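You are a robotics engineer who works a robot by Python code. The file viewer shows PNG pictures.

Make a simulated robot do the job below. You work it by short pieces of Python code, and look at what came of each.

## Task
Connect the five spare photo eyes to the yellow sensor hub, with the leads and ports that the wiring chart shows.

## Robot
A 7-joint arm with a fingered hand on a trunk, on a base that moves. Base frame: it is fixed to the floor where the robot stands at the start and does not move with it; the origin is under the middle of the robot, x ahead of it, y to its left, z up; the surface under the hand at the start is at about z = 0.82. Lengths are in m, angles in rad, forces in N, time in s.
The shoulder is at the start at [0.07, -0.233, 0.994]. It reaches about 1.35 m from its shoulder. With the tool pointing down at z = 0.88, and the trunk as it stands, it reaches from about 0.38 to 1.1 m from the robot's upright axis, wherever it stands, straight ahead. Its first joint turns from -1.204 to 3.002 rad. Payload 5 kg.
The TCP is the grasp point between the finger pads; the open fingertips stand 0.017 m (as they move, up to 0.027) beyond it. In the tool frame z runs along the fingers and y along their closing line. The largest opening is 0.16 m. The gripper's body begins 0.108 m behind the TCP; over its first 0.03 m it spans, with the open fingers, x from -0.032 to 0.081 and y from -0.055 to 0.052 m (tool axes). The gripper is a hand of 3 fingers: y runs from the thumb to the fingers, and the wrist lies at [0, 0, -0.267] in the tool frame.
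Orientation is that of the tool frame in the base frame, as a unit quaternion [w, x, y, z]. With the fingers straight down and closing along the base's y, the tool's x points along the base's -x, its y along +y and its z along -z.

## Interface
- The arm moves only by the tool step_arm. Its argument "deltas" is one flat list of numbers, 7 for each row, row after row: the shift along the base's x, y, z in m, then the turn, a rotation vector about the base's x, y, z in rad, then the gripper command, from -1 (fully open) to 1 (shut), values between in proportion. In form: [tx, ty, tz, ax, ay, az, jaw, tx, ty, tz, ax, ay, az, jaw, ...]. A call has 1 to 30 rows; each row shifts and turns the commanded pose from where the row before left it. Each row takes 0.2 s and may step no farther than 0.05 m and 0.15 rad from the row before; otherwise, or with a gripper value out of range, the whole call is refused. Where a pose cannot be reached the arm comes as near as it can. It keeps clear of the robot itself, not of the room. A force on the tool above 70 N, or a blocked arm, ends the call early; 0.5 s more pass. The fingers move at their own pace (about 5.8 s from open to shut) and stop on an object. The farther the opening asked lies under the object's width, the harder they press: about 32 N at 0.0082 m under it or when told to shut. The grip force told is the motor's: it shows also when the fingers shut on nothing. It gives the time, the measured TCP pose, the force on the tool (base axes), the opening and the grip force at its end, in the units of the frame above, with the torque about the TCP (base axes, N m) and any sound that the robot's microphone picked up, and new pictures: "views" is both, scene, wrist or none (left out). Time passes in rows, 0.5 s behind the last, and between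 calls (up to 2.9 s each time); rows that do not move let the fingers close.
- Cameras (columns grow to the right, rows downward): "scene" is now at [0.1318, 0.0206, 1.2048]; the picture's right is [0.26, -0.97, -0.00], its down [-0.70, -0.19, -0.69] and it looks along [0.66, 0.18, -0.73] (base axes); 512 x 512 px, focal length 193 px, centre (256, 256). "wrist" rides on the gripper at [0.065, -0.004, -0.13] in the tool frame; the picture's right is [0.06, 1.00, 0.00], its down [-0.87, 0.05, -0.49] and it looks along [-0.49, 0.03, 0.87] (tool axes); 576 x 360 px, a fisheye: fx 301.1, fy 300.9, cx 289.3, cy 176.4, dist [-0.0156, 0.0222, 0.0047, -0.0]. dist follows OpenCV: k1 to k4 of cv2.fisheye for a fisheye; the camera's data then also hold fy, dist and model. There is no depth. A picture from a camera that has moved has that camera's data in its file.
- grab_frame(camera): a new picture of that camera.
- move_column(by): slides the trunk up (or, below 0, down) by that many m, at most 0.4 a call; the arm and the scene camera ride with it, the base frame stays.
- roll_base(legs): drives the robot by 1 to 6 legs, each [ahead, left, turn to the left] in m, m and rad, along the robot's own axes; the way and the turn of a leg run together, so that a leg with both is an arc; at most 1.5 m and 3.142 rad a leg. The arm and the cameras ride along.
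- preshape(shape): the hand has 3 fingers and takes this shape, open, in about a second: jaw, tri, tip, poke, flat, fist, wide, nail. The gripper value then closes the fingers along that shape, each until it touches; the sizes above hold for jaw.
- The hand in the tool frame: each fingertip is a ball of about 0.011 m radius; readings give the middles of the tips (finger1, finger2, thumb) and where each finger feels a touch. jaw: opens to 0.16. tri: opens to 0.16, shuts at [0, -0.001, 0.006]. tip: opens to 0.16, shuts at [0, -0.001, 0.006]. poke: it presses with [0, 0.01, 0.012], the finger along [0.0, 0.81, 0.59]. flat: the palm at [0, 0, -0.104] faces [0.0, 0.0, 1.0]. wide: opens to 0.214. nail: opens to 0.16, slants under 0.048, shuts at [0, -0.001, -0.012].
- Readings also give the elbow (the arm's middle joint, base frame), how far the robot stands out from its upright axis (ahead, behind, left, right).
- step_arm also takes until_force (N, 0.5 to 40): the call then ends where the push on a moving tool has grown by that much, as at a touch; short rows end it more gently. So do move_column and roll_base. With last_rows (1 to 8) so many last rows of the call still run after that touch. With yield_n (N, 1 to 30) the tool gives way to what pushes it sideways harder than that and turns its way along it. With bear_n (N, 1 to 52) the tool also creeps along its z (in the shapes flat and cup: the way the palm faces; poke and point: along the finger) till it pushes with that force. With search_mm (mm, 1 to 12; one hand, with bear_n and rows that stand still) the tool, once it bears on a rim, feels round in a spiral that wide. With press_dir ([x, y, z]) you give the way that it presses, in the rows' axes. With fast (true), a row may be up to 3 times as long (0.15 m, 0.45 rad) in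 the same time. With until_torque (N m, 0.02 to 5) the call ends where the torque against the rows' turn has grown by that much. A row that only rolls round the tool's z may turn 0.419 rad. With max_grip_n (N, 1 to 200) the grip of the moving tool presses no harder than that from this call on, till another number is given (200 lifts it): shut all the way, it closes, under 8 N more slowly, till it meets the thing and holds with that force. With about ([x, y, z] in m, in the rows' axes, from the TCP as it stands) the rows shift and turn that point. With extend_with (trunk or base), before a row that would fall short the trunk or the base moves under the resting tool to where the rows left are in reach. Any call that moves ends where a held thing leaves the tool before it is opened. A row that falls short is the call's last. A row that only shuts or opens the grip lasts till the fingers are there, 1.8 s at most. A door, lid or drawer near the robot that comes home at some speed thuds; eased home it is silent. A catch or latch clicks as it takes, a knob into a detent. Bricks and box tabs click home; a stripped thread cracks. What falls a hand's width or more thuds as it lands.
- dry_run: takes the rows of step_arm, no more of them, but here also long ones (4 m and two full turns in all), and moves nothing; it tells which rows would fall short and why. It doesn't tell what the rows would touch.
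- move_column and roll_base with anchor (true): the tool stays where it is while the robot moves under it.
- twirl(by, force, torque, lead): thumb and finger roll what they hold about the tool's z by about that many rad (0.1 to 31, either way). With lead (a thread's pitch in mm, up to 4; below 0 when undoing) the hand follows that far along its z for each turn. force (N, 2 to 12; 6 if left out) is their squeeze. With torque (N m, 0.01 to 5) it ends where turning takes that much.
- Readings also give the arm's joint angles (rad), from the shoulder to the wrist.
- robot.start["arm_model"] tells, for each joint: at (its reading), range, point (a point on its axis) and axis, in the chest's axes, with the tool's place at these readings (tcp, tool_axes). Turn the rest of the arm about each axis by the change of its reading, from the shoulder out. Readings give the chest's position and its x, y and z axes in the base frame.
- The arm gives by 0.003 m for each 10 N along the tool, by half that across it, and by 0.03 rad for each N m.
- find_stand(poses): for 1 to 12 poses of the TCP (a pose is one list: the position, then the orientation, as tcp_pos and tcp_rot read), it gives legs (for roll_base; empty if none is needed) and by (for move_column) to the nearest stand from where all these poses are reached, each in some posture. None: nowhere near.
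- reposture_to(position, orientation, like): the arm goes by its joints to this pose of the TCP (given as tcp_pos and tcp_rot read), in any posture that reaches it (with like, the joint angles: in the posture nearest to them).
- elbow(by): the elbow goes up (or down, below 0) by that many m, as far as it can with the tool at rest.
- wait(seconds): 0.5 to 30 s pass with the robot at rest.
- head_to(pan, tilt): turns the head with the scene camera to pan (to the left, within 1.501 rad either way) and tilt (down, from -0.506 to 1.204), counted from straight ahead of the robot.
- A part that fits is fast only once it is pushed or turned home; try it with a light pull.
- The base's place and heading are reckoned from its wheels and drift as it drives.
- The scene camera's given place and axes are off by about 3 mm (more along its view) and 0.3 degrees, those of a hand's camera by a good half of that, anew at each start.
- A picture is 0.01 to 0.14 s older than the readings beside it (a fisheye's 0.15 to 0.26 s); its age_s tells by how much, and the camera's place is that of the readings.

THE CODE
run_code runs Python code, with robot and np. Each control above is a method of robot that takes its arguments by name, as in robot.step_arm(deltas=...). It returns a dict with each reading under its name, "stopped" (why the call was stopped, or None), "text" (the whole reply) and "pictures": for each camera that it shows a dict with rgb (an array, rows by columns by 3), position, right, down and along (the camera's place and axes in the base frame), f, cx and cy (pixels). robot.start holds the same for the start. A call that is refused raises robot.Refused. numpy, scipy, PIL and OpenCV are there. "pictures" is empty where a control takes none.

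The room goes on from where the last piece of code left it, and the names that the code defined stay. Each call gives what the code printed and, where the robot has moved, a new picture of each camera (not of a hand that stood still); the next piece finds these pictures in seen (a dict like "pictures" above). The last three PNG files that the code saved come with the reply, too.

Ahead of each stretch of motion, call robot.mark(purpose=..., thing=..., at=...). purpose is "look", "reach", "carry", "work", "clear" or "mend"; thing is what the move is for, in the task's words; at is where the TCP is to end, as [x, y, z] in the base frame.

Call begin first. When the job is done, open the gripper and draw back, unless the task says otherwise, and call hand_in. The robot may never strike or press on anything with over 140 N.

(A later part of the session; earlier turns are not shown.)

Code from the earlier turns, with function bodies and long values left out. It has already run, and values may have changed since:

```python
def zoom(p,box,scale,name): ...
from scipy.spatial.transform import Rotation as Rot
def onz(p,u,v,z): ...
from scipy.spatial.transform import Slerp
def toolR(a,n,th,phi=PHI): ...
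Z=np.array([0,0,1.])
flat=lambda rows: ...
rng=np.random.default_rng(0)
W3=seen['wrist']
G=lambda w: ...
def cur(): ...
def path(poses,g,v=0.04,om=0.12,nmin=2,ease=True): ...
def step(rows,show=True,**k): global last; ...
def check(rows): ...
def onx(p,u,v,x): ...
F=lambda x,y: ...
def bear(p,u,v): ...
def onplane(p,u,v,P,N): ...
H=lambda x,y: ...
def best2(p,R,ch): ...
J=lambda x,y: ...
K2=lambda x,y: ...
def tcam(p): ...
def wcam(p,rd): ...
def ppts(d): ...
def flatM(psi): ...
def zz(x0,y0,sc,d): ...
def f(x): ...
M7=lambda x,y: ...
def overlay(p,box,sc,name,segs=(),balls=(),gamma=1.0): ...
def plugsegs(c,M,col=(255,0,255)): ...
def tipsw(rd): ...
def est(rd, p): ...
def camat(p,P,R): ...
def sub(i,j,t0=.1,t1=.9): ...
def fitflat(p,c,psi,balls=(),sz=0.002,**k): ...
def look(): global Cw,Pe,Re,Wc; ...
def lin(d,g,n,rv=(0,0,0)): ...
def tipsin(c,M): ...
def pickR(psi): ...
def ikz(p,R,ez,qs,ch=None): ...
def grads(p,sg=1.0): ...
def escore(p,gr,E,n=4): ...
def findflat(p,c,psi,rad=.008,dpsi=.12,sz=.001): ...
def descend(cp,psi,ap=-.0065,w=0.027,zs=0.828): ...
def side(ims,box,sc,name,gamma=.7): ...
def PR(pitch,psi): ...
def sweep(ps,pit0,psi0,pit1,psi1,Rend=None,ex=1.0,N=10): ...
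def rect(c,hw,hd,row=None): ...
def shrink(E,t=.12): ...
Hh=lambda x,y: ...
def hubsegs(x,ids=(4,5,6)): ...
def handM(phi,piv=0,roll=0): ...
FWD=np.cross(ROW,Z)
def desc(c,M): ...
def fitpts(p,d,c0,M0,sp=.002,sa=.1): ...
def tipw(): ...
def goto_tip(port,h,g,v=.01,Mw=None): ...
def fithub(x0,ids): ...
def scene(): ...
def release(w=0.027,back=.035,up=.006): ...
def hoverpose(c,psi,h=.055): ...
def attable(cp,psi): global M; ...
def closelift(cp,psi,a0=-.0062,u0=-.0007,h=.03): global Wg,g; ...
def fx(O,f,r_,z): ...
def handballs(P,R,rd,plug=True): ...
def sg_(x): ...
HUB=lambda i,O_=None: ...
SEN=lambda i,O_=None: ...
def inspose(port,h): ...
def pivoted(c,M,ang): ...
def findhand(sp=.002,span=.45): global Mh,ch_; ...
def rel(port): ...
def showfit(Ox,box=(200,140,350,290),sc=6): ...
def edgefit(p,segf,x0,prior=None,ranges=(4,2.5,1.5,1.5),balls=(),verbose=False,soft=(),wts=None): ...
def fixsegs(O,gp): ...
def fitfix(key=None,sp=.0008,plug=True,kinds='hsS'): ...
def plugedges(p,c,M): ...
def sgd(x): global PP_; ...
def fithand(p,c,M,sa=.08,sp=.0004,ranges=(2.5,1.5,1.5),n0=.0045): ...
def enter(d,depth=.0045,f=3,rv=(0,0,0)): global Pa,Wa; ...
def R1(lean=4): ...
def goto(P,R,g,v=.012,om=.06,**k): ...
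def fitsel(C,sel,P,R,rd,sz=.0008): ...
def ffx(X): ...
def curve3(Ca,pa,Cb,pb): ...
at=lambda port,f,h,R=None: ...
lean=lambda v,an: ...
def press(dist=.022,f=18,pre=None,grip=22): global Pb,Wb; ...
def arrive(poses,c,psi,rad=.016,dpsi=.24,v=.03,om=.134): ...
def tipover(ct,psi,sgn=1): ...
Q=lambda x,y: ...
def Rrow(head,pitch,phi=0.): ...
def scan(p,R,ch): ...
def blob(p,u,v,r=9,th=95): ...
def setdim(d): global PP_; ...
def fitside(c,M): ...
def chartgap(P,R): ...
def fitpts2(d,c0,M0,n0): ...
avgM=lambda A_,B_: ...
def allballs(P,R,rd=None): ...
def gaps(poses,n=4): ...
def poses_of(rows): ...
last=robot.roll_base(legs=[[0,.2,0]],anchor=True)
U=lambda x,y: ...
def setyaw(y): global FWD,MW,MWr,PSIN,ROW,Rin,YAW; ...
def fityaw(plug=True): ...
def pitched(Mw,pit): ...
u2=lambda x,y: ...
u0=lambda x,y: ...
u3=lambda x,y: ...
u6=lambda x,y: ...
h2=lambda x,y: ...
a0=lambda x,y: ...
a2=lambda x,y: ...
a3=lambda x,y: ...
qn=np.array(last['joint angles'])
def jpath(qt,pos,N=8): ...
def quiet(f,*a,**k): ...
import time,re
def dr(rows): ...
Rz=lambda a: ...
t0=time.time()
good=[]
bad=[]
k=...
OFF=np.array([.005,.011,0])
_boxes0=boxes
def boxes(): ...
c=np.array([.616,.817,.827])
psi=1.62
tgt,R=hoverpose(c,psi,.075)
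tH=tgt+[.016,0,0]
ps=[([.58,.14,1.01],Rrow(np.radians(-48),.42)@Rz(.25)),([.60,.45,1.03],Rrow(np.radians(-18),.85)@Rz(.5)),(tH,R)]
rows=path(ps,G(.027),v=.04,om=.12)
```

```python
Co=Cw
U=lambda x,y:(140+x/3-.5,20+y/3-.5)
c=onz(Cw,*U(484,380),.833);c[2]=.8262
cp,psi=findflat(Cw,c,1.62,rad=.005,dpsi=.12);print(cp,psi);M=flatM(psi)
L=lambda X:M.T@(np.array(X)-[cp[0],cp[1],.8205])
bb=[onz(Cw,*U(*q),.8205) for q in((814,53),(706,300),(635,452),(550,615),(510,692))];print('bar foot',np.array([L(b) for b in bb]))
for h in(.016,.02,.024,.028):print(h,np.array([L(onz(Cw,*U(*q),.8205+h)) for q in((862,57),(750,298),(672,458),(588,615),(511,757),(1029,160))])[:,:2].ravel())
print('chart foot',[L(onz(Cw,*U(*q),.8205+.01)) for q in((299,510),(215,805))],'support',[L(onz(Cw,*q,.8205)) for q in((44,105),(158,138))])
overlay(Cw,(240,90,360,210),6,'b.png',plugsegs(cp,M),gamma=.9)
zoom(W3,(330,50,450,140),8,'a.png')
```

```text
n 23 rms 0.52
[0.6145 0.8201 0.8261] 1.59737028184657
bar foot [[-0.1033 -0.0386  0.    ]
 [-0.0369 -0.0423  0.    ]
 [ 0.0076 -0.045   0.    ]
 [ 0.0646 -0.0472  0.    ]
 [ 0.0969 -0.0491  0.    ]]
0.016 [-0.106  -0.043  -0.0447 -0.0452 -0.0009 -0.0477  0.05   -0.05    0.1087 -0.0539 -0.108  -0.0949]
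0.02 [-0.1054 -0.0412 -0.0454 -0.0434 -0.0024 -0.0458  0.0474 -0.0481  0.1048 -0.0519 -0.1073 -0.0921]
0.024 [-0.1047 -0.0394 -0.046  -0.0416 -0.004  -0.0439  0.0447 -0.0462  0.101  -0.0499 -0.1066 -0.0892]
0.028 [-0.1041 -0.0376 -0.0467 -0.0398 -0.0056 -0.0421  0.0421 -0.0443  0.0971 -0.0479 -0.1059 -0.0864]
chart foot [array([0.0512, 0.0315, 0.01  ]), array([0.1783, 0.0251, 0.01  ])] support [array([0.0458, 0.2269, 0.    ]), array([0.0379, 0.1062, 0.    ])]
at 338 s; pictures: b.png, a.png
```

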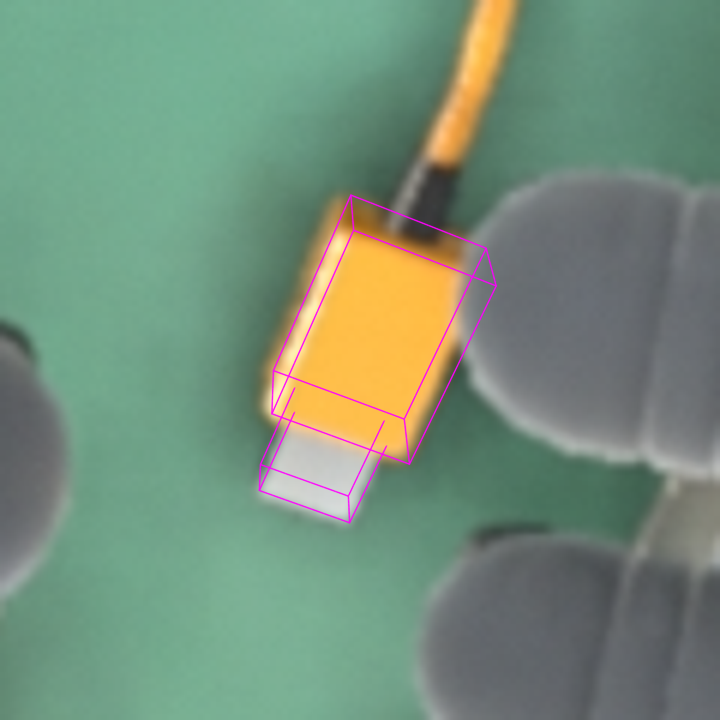

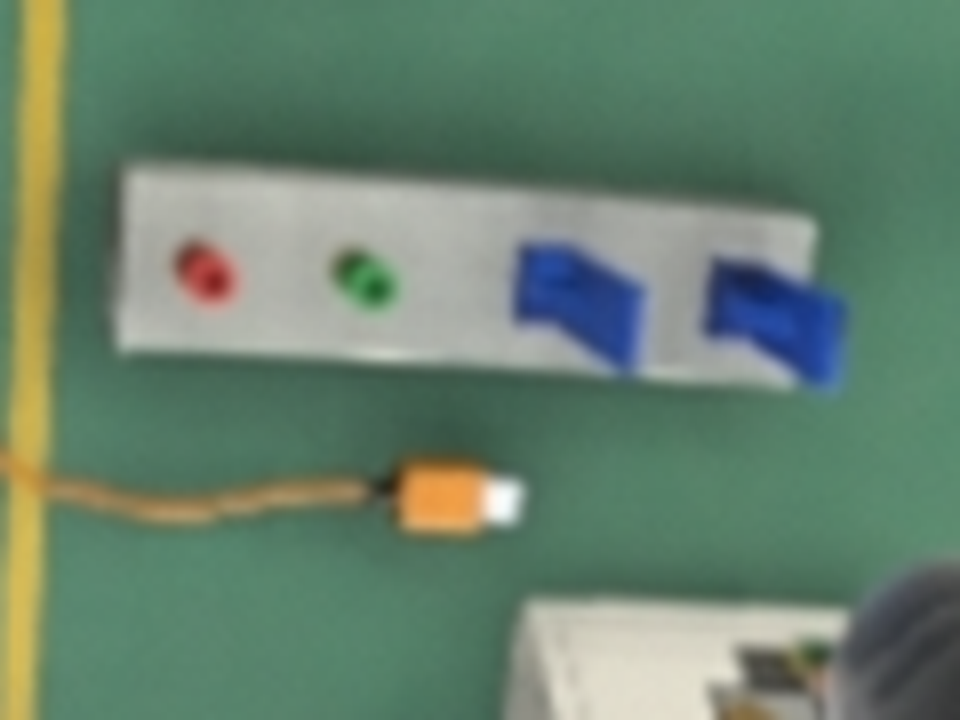

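```python
def allballs(P,R,rd=None):
    rd=rd or last;B_=[]
    for j,t in enumerate(rd['fingertips']):
        t=np.array(t);sg=np.sign(t[1]);th_=.0012 if j==2 else 0;nail=t[2]<-.005
        dip=t+([0,sg*.0248,-.0052] if nail else [0,sg*.0165,-.019])
        ch=[(t,.011),(dip,.012+th_),([t[0],sg*(abs(t[1])*.5+(.0565 if nail else .054)),-.055],.0135+2*th_),([t[0]*1.2,sg*.04,-.11],.017)]
        for (A_,ra),(C_,rb) in zip(ch[:-1],ch[1:]):
            for s_ in np.linspace(0,1,6)[:-1]:B_.append((P+R@(np.array(A_)*(1-s_)+np.array(C_)*s_),ra*(1-s_)+rb*s_))
    B_+=[(P+R@np.array(t),r_) for t,r_ in (([.06,0,-.13],.028),([0,.02,-.135],.04),([0,-.02,-.135],.04),([0,0,-.19],.04),([0,0,-.267],.048))]
    return B_
cp0=cp+M[:,1]*.0005;psi0=psi;M0_=M.copy()
Wd=lambda a,u,h:np.array([cp0[0],cp0[1],.8205])+M0_@[a,u,h]
_boxes1=boxes
def boxes():
    Bx=_boxes1();Rf=Rz(psi0-np.pi/2+.052)
    Bx['bar']=(Wd(-.003,-.0695,.0125),Rf,np.array([.025,.102,.0125]))
    Bx['post']=(Wd(.05,-.072,.05),Rf,np.array([.014,.043,.04]))
    Rc=Rf@Rot.from_rotvec([0,np.arctan(.59),0]).as_matrix()
    Bx['chartG']=(Wd(.034,.026,0)+Rc@[.04,.2,.17],Rc,np.array([.04,.2,.17]))
    return Bx
th=np.array(last['fingertips'][2])
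Rg=toolR(-M[:,0],Z,0,np.radians(102));Rg=Rg@Rot.from_rotvec([-np.radians(6),0,0]).as_matrix()
Pg=Wd(.000,-.0235,.0135)-Rg@th
print([L(Pg+Rg@np.array(t)) for t in last['fingertips']])
P0,R0=cur();SL=Slerp([0,1],Rot.from_matrix([R0,Rg]));dP=P0-Pe
ps=[(Pg+dP+Z*.03,Rg)]
rows=path(ps,G(.027),v=.012,om=.134);print(len(rows),check(rows));gaps(poses_of(rows),6)
gaps([(Pg+Z*h,Rg) for h in np.linspace(.03,0,7)],6)
gaps([(Pg+M[:,1]*h,Rg) for h in np.linspace(0,.032,7)],6)
```

```text
[array([-0.0468,  0.0024,  0.0174]), array([-0.0521, -0.0274,  0.0166]), array([-0.    , -0.023 ,  0.0135])]
13 True
[('post', (0.0083, 12, 40)), ('chartG', (0.0119, 2, 40)), ('bar', (0.0138, 12, 35)), ('gpost', (0.0198, 10, 15)), ('bench', (0.0325, 12, 30)), ('chartD', (0.1048, 12, 10))]
[('bar', (0.0022, 6, 37)), ('bench', (0.0025, 6, 30)), ('post', (0.0085, 6, 40)), ('gpost', (0.0202, 6, 15)), ('chartG', (0.0407, 6, 45)), ('chartD', (0.0977, 6, 10))]
[('bar', (0.0022, 0, 37)), ('bench', (0.0025, 6, 30)), ('post', (0.0085, 0, 40)), ('chartG', (0.0161, 6, 35)), ('gpost', (0.0202, 0, 15)), ('chartD', (0.0876, 6, 10))]
at 338 s; pictures: scene, wrist
```

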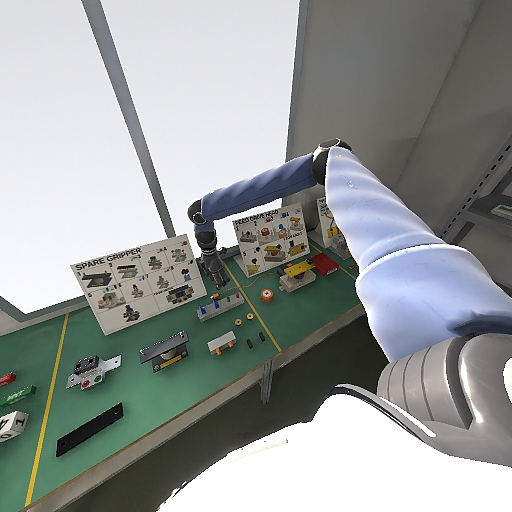

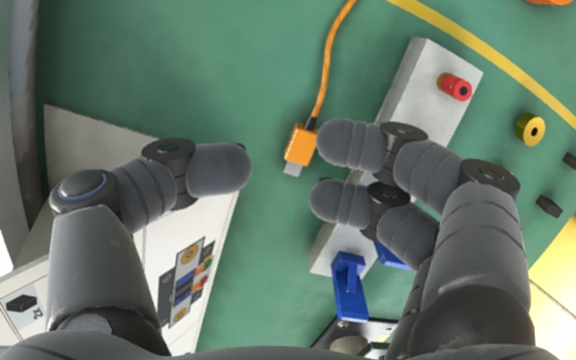

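```python
Rg=Rot.from_rotvec(M[:,0]*np.radians(2.5)).as_matrix()@toolR(-M[:,0],Z,0,np.radians(100))@Rot.from_rotvec([-np.radians(7),0,0]).as_matrix()
Pg=Wd(.000,-.023,.0142)-Rg@th
print([L(Pg+Rg@np.array(t)) for t in last['fingertips']])
rows=path([(Pg+dP+Z*.025+M[:,1]*.002,Rg)],G(.027),v=.012,om=.134)
if min(gaps(poses_of(rows)),gaps([(Pg+Z*h,Rg) for h in np.linspace(.03,0,7)]))>.002 and check(rows):
    robot.mark(purpose='reach',thing='orange plug, to slide it clear of the grey bar',at=list(Pg))
    step(rows,show=False);look();print(last['stopped'],last['wrist_force'],last.get('touch'))
    cp,psi=findflat(Cw,cp0,psi0,rad=.004,dpsi=.06);print(cp,psi,tipsin(cp,flatM(psi)))
    overlay(Cw,(140,60,440,330),3.5,'a.png',plugsegs(cp,flatM(psi))+[(Wd(-.105,-.039,.025),Wd(.1,-.05,.025),(255,0,0)),(Wd(-.105,-.039,0),Wd(.1,-.05,0),(255,0,0))],gamma=.9)
```

```text
[array([-0.0476,  0.0014,  0.0179]), array([-0.0518, -0.0285,  0.0185]), array([ 0.    , -0.0225,  0.0142])]
[('chartG', (0.0113, 3, 40)), ('bar', (0.0126, 12, 15)), ('post', (0.0139, 12, 40)), ('gpost', (0.0205, 10, 15))]
[('bar', (0.0019, 6, 15)), ('bench', (0.0032, 6, 30)), ('post', (0.0121, 0, 40)), ('gpost', (0.019, 6, 15))]
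at 338 s; pictures: none, as the robot has not moved
```

```python
Rg=Rot.from_rotvec(M[:,0]*np.radians(2.5)).as_matrix()@toolR(-M[:,0],Z,0,np.radians(101))@Rot.from_rotvec([-np.radians(7),0,0]).as_matrix()
Pg=Wd(.000,-.0225,.0142)-Rg@th
rows=path([(Pg+dP+Z*.025+M[:,1]*.002,Rg)],G(.027),v=.012,om=.134)
if min(gaps(poses_of(rows)),gaps([(Pg+Z*h,Rg) for h in np.linspace(.03,0,7)]))>.002 and check(rows):
    robot.mark(purpose='reach',thing='orange plug, to slide it clear of the grey bar',at=list(Pg))
    step(rows,show=False);look();print(last['stopped'],last['wrist_force'],last.get('touch'))
    cp,psi=findflat(Cw,cp0,psi0,rad=.004,dpsi=.06);print(cp,psi,tipsin(cp,flatM(psi)))
    overlay(Cw,(140,60,440,330),3.5,'a.png',plugsegs(cp,flatM(psi))+[(Wd(-.105,-.039,.025),Wd(.1,-.05,.025),(255,0,0)),(Wd(-.105,-.039,0),Wd(.1,-.05,0),(255,0,0))],gamma=.9)
```

```text
[('chartG', (0.0112, 3, 40)), ('bar', (0.0131, 12, 35)), ('post', (0.0136, 12, 40)), ('gpost', (0.0218, 10, 15))]
[('bench', (0.0032, 6, 30)), ('bar', (0.0033, 6, 15)), ('post', (0.0118, 0, 40)), ('gpost', (0.0204, 6, 15))]
None [-0.1, -0.3, 0.2] None
n 35 rms 0.29
[0.6138 0.821  0.8252] 1.6691354999851344 [[-0.0491  0.0025  0.0375]
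 [-0.0517 -0.0276  0.0382]
 [-0.0002 -0.0187  0.0338]]
at 341 s; pictures: scene, wrist, a.png
```

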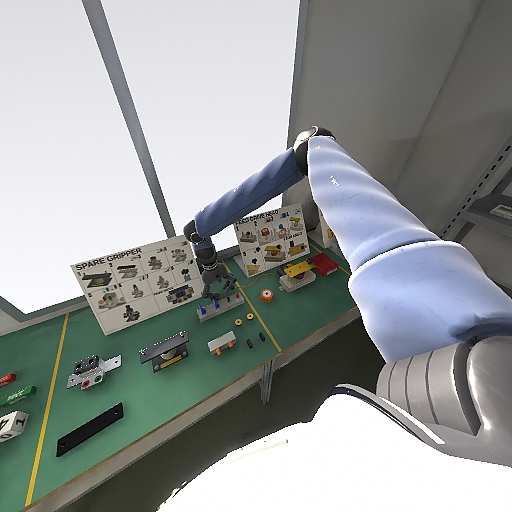

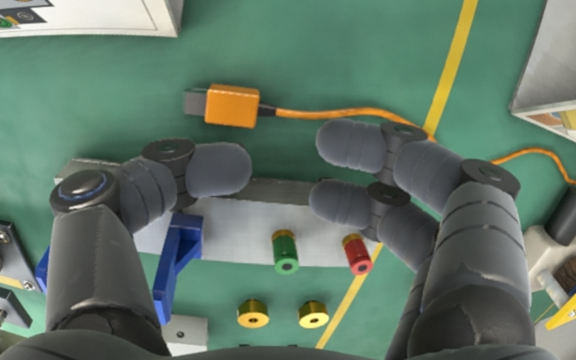

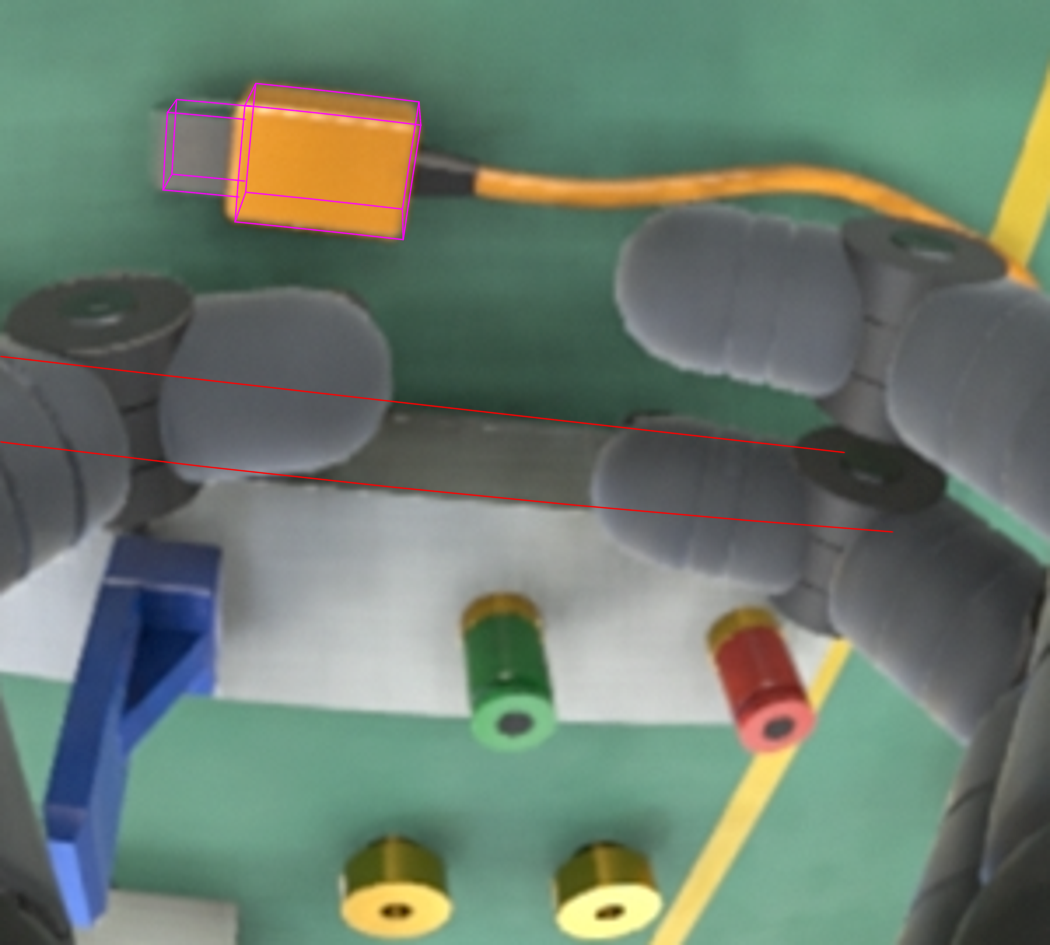

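```python
u_=M0_[:,1];a_=M0_[:,0];gw=G(.027)
step(lin(-u_*.003-Z*.005,gw,2)+lin(-Z*.019,gw,5),until_force=3,show=False);look();print(last['stopped'],last['wrist_force'],last.get('touch'),tipsin(cp,flatM(psi)));W1_=Wc
if not last['stopped']:
    robot.mark(purpose='work',thing='slide the orange plug clear of the grey bar',at=list(Pe+u_*.032-a_*.004))
    step(lin(u_*.032-a_*.004,gw,7),until_force=4,show=False);look();print(last['stopped'],last['wrist_force'],last.get('touch'))
side([W1_,Wc],(140,60,400,240),3,'a.png',.9)
```

```text
None [-0.6, -0.6, -0.4] None [[-0.0479 -0.001   0.0141]
 [-0.0504 -0.0311  0.0147]
 [ 0.001  -0.0221  0.0104]]
None [0.1, 0.2, 0.6] None
at 345 s; pictures: scene, wrist, a.png
```

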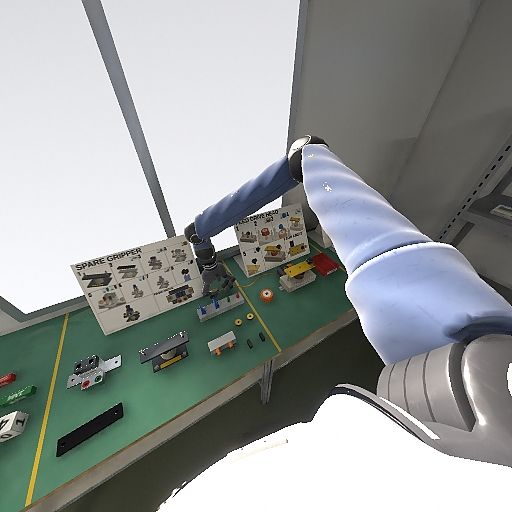

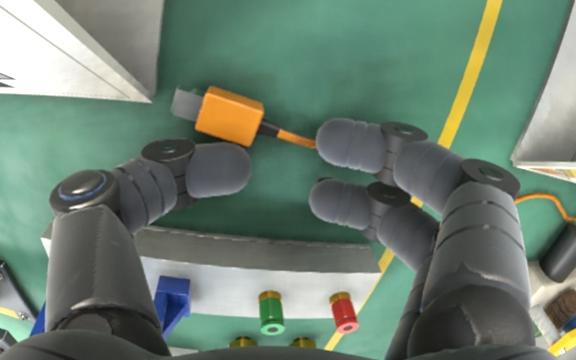

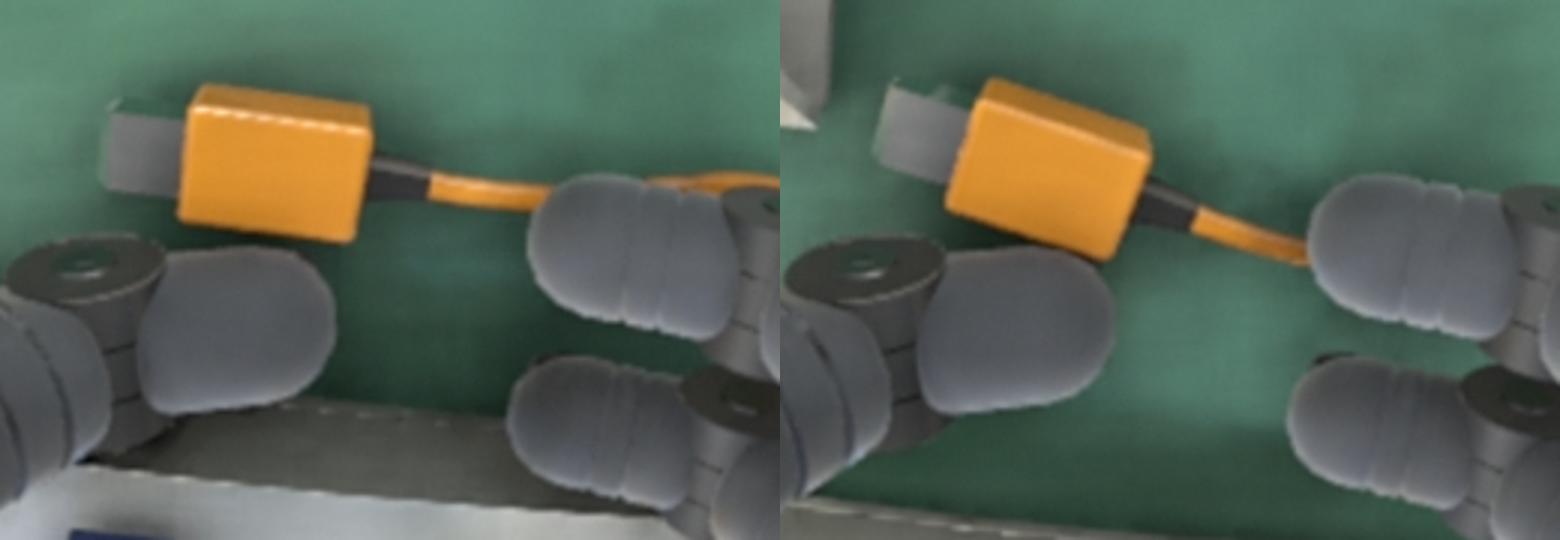

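```python
c=onz(Cw,229,119,.8345);c[2]=.828
cp,psi=findflat(Cw,c,1.40,rad=.005,dpsi=.12,sz=.002);print(cp,psi,L(cp));M=flatM(psi)
L=lambda X:M0_.T@(np.array(X)-[cp0[0],cp0[1],.8205])
print('chart corner',L(onz(Cw,151,102,.8245)),L(onz(Cw,157,92,.8215)),L(onz(Cw,163,3,.8215)))
tgt,R=hoverpose(cp,psi,.03);P0,R0=cur();SL=Slerp([0,1],Rot.from_matrix([R0,R]))
gaps([(tgt-Z*h,R) for h in (0,.015,.03)],4)
for da,du,dh in ((-.015,-.008,.04),(-.025,-.01,.04),(-.025,-.008,.03)):
    mid=(P0+tgt)/2+a_*da+u_*du;mid[2]=.82+dh
    ps=[(P0+Z*.014-u_*.003-a_*.004,SL(.1).as_matrix()),(mid,SL(.55).as_matrix()),(tgt,R)]
    rows=path(ps,gw,v=.012,om=.134);print(len(rows));gaps(poses_of(rows))
overlay(Cw,(140,60,300,180),5,'b.png',plugsegs(cp,M),gamma=.9)
```

```text
n 33 rms 0.28
[0.6469 0.8197 0.8294] 1.4318714136247455 [0.     0.     0.0089]
chart corner [0.0352 0.031  0.004 ] [0.0336 0.0351 0.001 ] [0.0363 0.0751 0.001 ]
[('bench', (-0.0002, 2, 15)), ('bar', (0.0062, 2, 22)), ('post', (0.0106, 0, 25)), ('gpost', (0.0119, 2, 10))]
15
[('bench', (0.0062, 0, 30)), ('chartG', (0.0082, 7, 40)), ('post', (0.0106, 14, 25)), ('gpost', (0.0188, 9, 20))]
15
[('bench', (0.0062, 0, 30)), ('post', (0.0106, 14, 25)), ('chartG', (0.0157, 6, 40)), ('gpost', (0.0178, 10, 21))]
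15
[('bench', (0.0063, 0, 30)), ('post', (0.0106, 14, 25)), ('chartG', (0.0114, 6, 40)), ('bar', (0.0137, 9, 20))]
at 345 s; pictures: b.png
```

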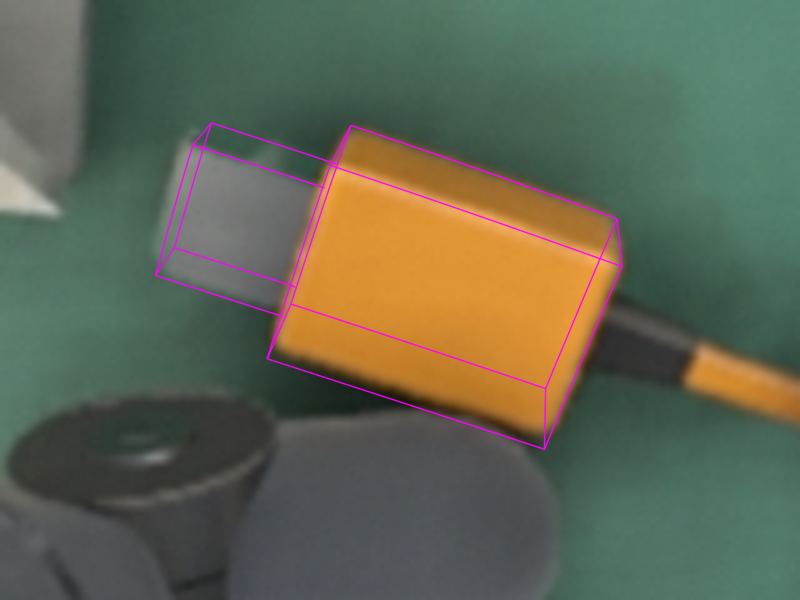

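```python
mid=(P0+tgt)/2+a_*-.025+u_*-.01;mid[2]=.862
ps=[(P0+Z*.014-u_*.003-a_*.004,SL(.1).as_matrix()),(mid,SL(.55).as_matrix()),(tgt,R)]
rows=path(ps,gw,v=.012,om=.134)
if check(rows):
    robot.mark(purpose='reach',thing='left plug of the orange lead',at=[float(tgt[0]),float(tgt[1]),.822])
    step(rows,show=False);look();print(last['stopped'],last['wrist_force'],last.get('touch'))
    cp,psi=findflat(Cw,cp,psi,rad=.005,dpsi=.06);print(cp,psi)
    overlay(Cw,(200,90,360,230),5,'b.png',plugsegs(cp,flatM(psi)),gamma=.9)
```

```text
None [-0.4, 0.2, -0.8] None
n 30 rms 0.3
[0.6467 0.8166 0.8287] 1.4461552831734512
at 348 s; pictures: scene, wrist, b.png
```

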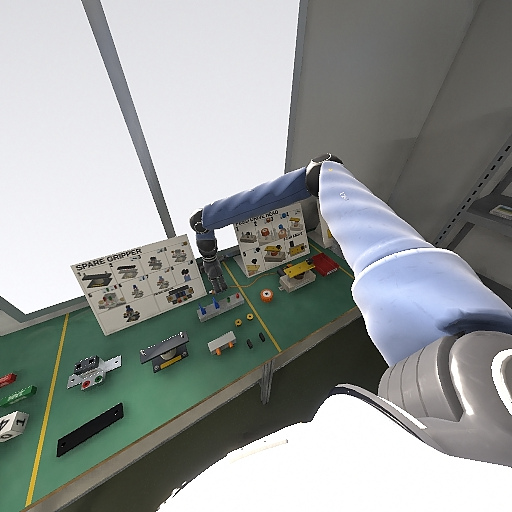

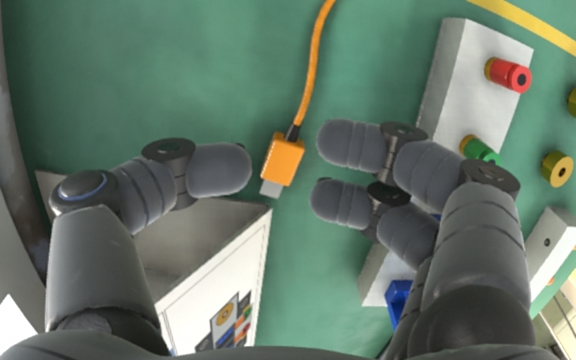

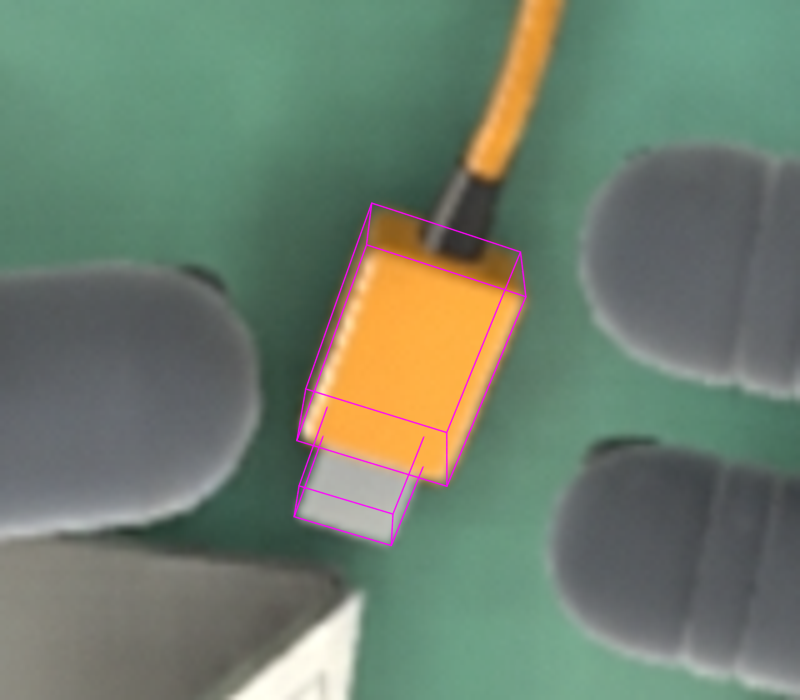

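```python
descend(cp,psi,ap=-.0068,zs=.829)
cp,psi=attable(cp,psi)
```

```text
t: 352.6
tcp_pos: [0.6459, 0.8025, 0.8179]
tcp_rot: [0.001, 0.765, -0.644, -0.002]
wrist_force: [-0.5, -0.3, 1.1]
moment: [0.0, -0.03, -0.01]
width: 0.0246
finger_force: 0.0
fingertips: [[0.0154, 0.0249, -0.0119], [-0.016, 0.0242, -0.0122], [0.0009, -0.0248, -0.0132]]
touch: [-, [-0.0133, 0.0173, -0.0006], [-0.0006, -0.0252, -0.0006]]
joint angles: [1.621, 0.508, -2.009, 1.689, -1.157, -0.005, -0.562]
elbow: [0.4619, 0.4593, 1.3565]
joints allow a turn about the tool's z of: [3.665, -2.618]
chest position: [-0.1145, 0.9284, 1.3454]
stopped in row 13: the force on the tool changed by as much as was asked; the commanded pose now lies on the row's line, as far along as the tool got
n 42 rms 0.34
[0.6463 0.8021 0.8183] [0.6456 0.8182 0.8259] 1.4455105543740647
[[-0.0379 -0.0166  0.0044]
 [-0.0077 -0.0251  0.0048]
 [-0.0095  0.0267  0.0056]]
at 353 s; pictures: scene, wrist, a.png
```

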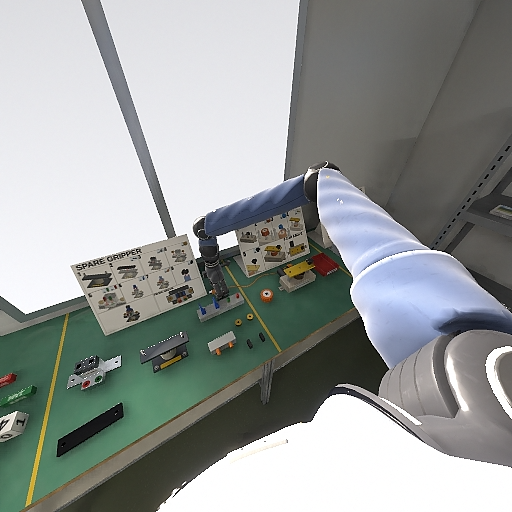

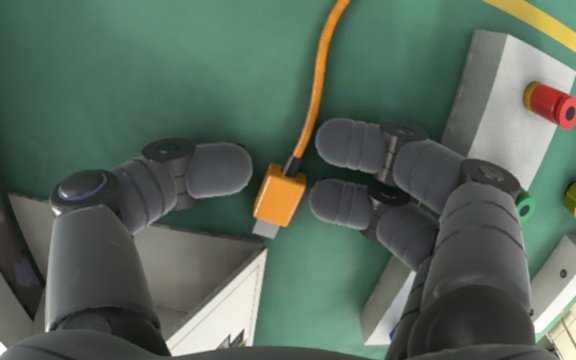

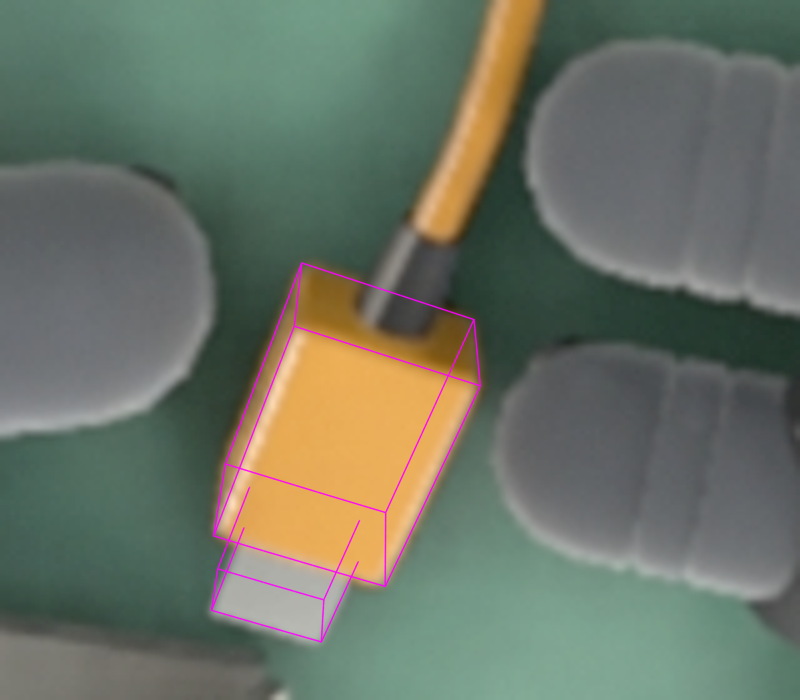

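```python
robot.mark(purpose='carry',thing='orange lead to hub port 3',at=[float(x) for x in HUB(3)+[0,0,.045]])
closelift(cp,psi)
ch_,Mh=np.array([-.0143,-.0033,-.007]),handM(np.radians(13),-.03); findhand(sp=.0004,span=.2)
overlay(Cw,(210,110,370,250),5,'b.png',plugsegs(Pe+Re@ch_,Re@Mh),gamma=.9)
```

```text
shift [-0.0012  0.0026  0.    ]
0.0115 5.4
None 0.0113 6.5 [None, [-0.0131, 0.0066, -0.0124], [-0.0034, -0.0088, -0.0119]]
n 29 rms 0.26
c [-0.0139 -0.0038 -0.0079] tip [-0.038  -0.0101 -0.0076] yaw 14.8 pivot 0.8 roll -0.6
  tips in plug [-0.0325 -0.0111  0.0042 -0.0038 -0.0196  0.0049 -0.0098  0.017   0.0057] touch [array([-0.0035, -0.0098,  0.0045]), array([-0.0089,  0.0076,  0.0038])]
at 356 s; pictures: scene, wrist, a.png, b.png
```

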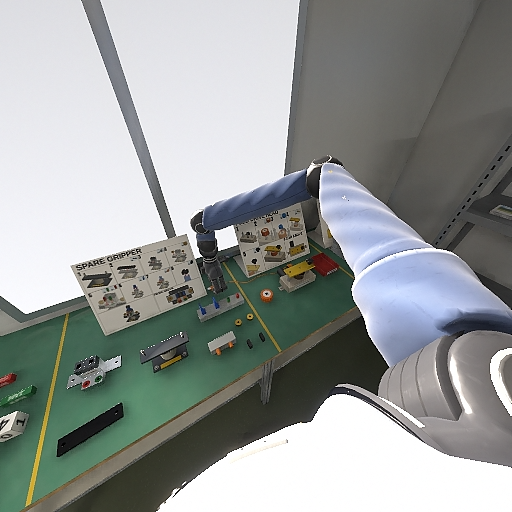

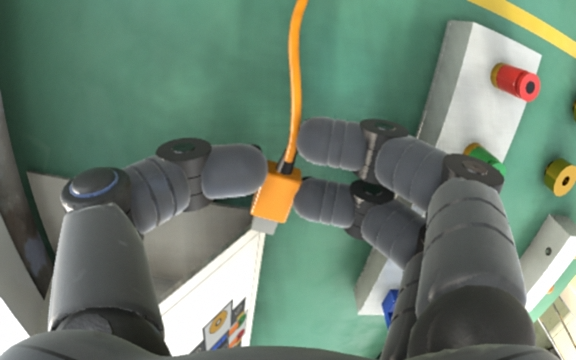

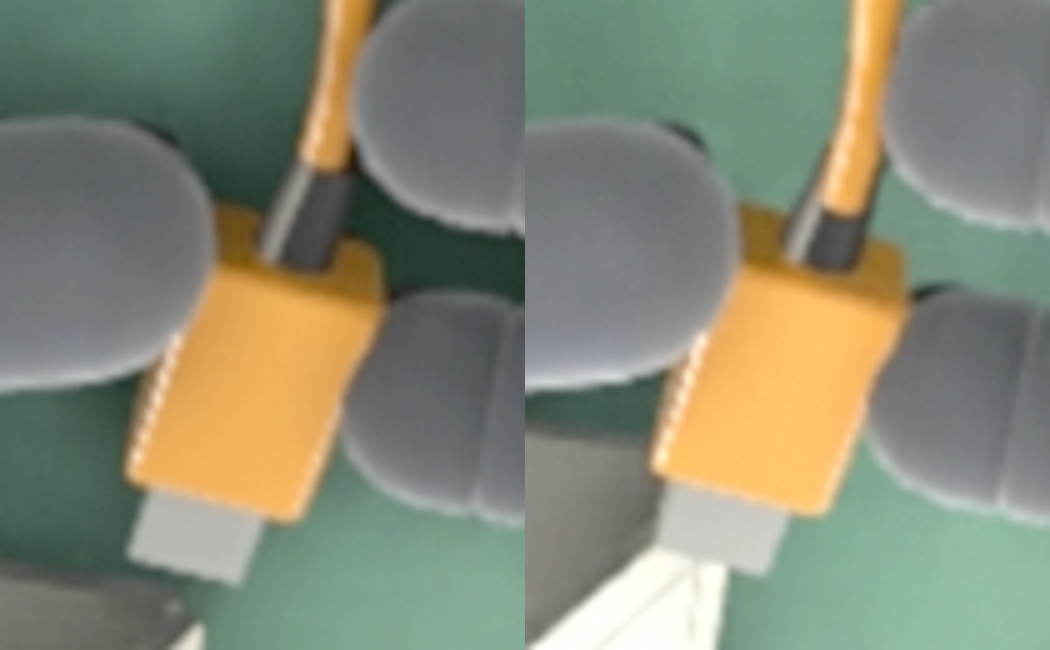

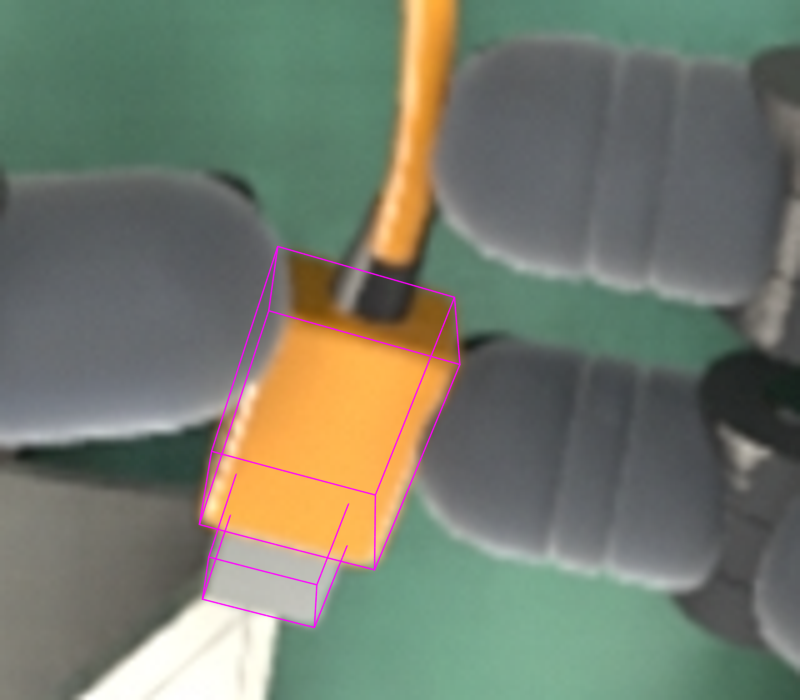

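```python
g=G(.002);cO,MO=ch_.copy(),Mh.copy();WO=Wc
tgt,Rh=inspose(HUB(3),.02);print(tgt)
Pw=[[.645,.71,.96],[.65,.53,1.14],[.635,.38,1.31],[.50,.235,1.33],[.37,.17,1.23],[.44,.02,1.06]]
good=[];bad=[]
for k in range(80):
    U_=rng.uniform
    par=np.array([[U_(-60,-10),U_(.9,1.3),U_(0,.9)],[U_(-50,-10),U_(.4,.9),U_(-.1,.7)],[U_(-50,-10),U_(.1,.6),U_(-.3,.5)],[U_(-50,-10),U_(.1,.6),U_(-.3,.5)],[U_(-45,0),U_(.1,.7),U_(-.3,.7)],[U_(-30,4),U_(.1,.7),U_(-.3,.6)]])
    ps=[(p,Rrow(np.radians(h),pi)@Rz(r_)) for p,(h,pi,r_) in zip(Pw,par)]+[(tgt-FWD*.06+Z*.02,Rh),(tgt,Rh)]
    rows=path(ps,g,v=.03,om=.12);o=dr(rows+lin([0,0,-.035],g,1))
    (good if o.startswith('every') else bad).append((len(rows),np.round(par,2),ps,o))
print(len(good))
for x in sorted(good,key=lambda x:x[0])[:5]:print(x[0],x[1].ravel())
for x in bad[:25]:print(x[0],x[3][17:150])
```

```text
[ 0.6153 -0.0983  0.9177]
28
52 [-42.39   1.24   0.61 -19.75   0.65   0.41 -21.82   0.36   0.22 -34.46   0.3    0.45 -17.82   0.52  -0.09  -6.62   0.32   0.38]
54 [-22.37   1.24   0.79 -32.7    0.67   0.16 -14.39   0.57   0.45 -31.85   0.15  -0.04  -6.58   0.2    0.24  -6.87   0.22   0.48]
54 [-53.94   1.21   0.34 -23.13   0.87  -0.04 -20.78   0.33  -0.18 -23.95   0.57  -0.29 -24.83   0.45   0.1   -0.29   0.59   0.41]
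54 [-24.83   0.95   0.76 -18.91   0.74   0.49 -21.3    0.58   0.08 -14.99   0.19   0.33  -6.05   0.25   0.28  -7.37   0.29   0.38]
54 [-25.64   1.2    0.87 -42.33   0.71   0.7  -20.35   0.53   0.03 -29.59   0.2    0.38 -28.8    0.28   0.14 -15.57   0.49   0.12]
56  row 7, 8, 9, 14, 15, 16, 17 (row 7: joint 3, 5 at its end (1 is at the shoulder); short by 0.01 m and 0.035 rad; another posture of 
56  row 19, 20, 21, 22, 26, 27, 28, 29 (row 19: joint 7 at its end (1 is at the shoulder); short by 0.045 m and 0.122 rad; another postu
54  row 14 (row 14: joint 5 at its end (1 is at the shoulder); short by 0.019 m and 0.052 rad; another posture of the arm reaches the la
54  row 7, 8, 9, 10, 11, 12, 13, 14, 15, 16, 17, 25, 26, 27, 28 (row 7: joint 3, 5 at its end (1 is at the shoulder); short by 0.021 m a
54  row 11, 12, 14, 15 (row 11: joint 3, 5 at its end (1 is at the shoulder); short by 0.055 m and 0.175 rad; another posture of the arm
57  row 12, 13, 14 (row 12: joint 3, 5 at its end (1 is at the shoulder); short by 0.006 m and 0.017 rad; another posture of the arm rea
57  row 11, 12, 13, 14 (row 11: joint 3, 5 at its end (1 is at the shoulder); short by 0.067 m and 0.192 rad; another posture of the arm
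65  row 15, 16, 17 (row 15: joint 7 at its end (1 is at the shoulder); short by 0.014 m and 0.035 rad; another posture of the arm reache
55  row 10, 11, 12, 13, 14 (row 10: joint 3, 5 at its end (1 is at the shoulder); short by 0.053 m and 0.122 rad; another posture of the
55  row 20, 22, 23, 25, 26, 27, 28 (row 20: joint 7 at its end (1 is at the shoulder); short by 0.056 m and 0.14 rad; another posture of
57  row 9, 10, 11 (row 9: joint 3, 5 at its end (1 is at the shoulder); short by 0.028 m and 0.087 rad; another posture of the arm reach
56  row 15, 16, 17, 18, 19, 20, 21 (row 15: joint 3, 5 at its end (1 is at the shoulder); short by 0.045 m and 0.14 rad; another posture
59  row 13, 14, 15, 16, 17, 18, 19, 27, 28, 29, 30 (row 13: joint 3, 5 at its end (1 is at the shoulder); short by 0.022 m and 0.087 rad
58  row 13, 20 (row 13: joint 3, 5 at its end (1 is at the shoulder); short by 0.035 m and 0.122 rad; another posture of the arm reaches
56  row 14, 15, 16 (row 14: joint 3, 5 at its end (1 is at the shoulder); short by 0.038 m and 0.122 rad; another posture of the arm rea
55  row 12, 13, 18, 19, 20, 21, 25, 26, 27, 28 (row 12: joint 3, 5 at its end (1 is at the shoulder); short by 0.031 m and 0.087 rad; an
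54  row 14, 15, 16, 17, 18 (row 14: joint 1, 3, 5 at its end (1 is at the shoulder); short by 0.035 m and 0.052 rad; another posture of 
55  row 25, 26, 27, 28 (row 25: joint 7 at its end (1 is at the shoulder); short by 0.004 m and 0.017 rad; another posture of the arm re
54  row 14, 15, 16, 17, 18 (row 14: joint 1, 5 at its end (1 is at the shoulder); short by 0.031 m and 0.052 rad; another posture of the
53  row 11, 12 (row 11: joint 3, 5 at its end (1 is at the shoulder); short by 0.046 m and 0.175 rad; another posture of the arm reaches
54  row 14, 15, 16, 17, 18, 19, 20, 21, 25, 26, 27, 28 (row 14: joint 3, 5 at its end (1 is at the shoulder); short by 0.046 m and 0.087
53  row 16, 17, 18, 19 (row 16: joint 7 at its end (1 is at the shoulder); short by 0.008 m and 0.035 rad; another posture of the arm re
55  row 10, 11, 12, 13, 14, 15, 16, 17, 18, 25, 26, 27, 28 (row 10: joint 3, 5 at its end (1 is at the shoulder); short by 0.011 m and 0
54  row 25, 26, 27, 28 (row 25: joint 1, 7 at its end (1 is at the shoulder); short by 0.043 m and 0.087 rad; another posture of the arm
55  row 11, 12, 13, 14, 17, 18 (row 11: joint 3, 5 at its end (1 is at the shoulder); short by 0.037 m and 0.087 rad; another posture of
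at 356 s; pictures: scene, wrist
```

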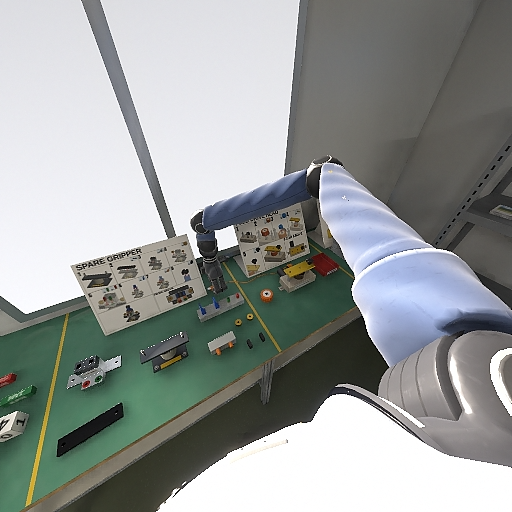

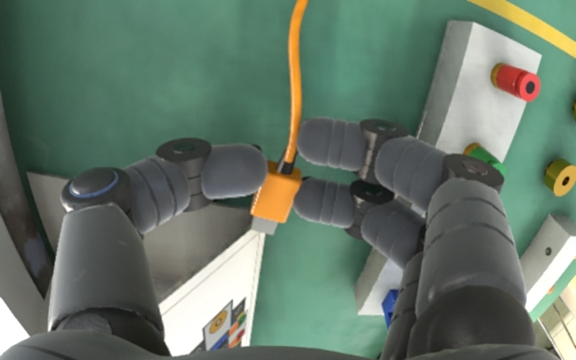

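```python
par=[(-35,1.15,.6),(-25,.65,.4),(-18,.35,.3),(-15,.22,.3),(-8,.22,.28),(-3,.25,.28)]
ps=[(p,Rrow(np.radians(h),pi)@Rz(r_)) for p,(h,pi,r_) in zip(Pw,par)]+[(tgt-FWD*.06+Z*.02,Rh),(tgt,Rh)]
rows=path(ps,g,v=.03,om=.12);print(dr(rows+lin([0,0,-.035],g,1)));gaps(poses_of(rows))
rows=path(ps[:3],g,v=.028,om=.11)
if check(rows):
    step(rows,max_grip_n=9);look();S=scene();zoom(S,(200,110,400,310),5,'a.png')
    side([WO,Wc],(225,120,330,250),5,'b.png')
```

```text
every row is in reach
[('post', (0.0154, 0, 25)), ('plugh1', (0.0228, 53, 37)), ('booth1', (0.0232, 53, 37)), ('booth5', (0.0271, 53, 21))]
t: 361.7
tcp_pos: [0.6316, 0.3784, 1.3092]
tcp_rot: [0.0, 0.781, -0.245, 0.574]
wrist_force: [-0.6, 0.6, 0.9]
moment: [0.0, 0.03, 0.02]
width: 0.0098
finger_force: 9.3
fingertips: [[0.0146, 0.0137, -0.0114], [-0.0151, 0.0155, -0.0117], [-0.0004, -0.017, -0.0135]]
touch: [-, [-0.013, 0.0079, -0.0111], [-0.0022, -0.009, -0.0106]]
joint angles: [2.395, 1.461, -2.103, 2.3, -1.073, -0.826, -1.958]
elbow: [0.0316, 0.1454, 1.4019]
joints allow a turn about the tool's z of: [4.887, -0.873]
chest position: [-0.1183, 0.925, 1.3446]
at 362 s; pictures: scene, wrist, a.png, b.png
```

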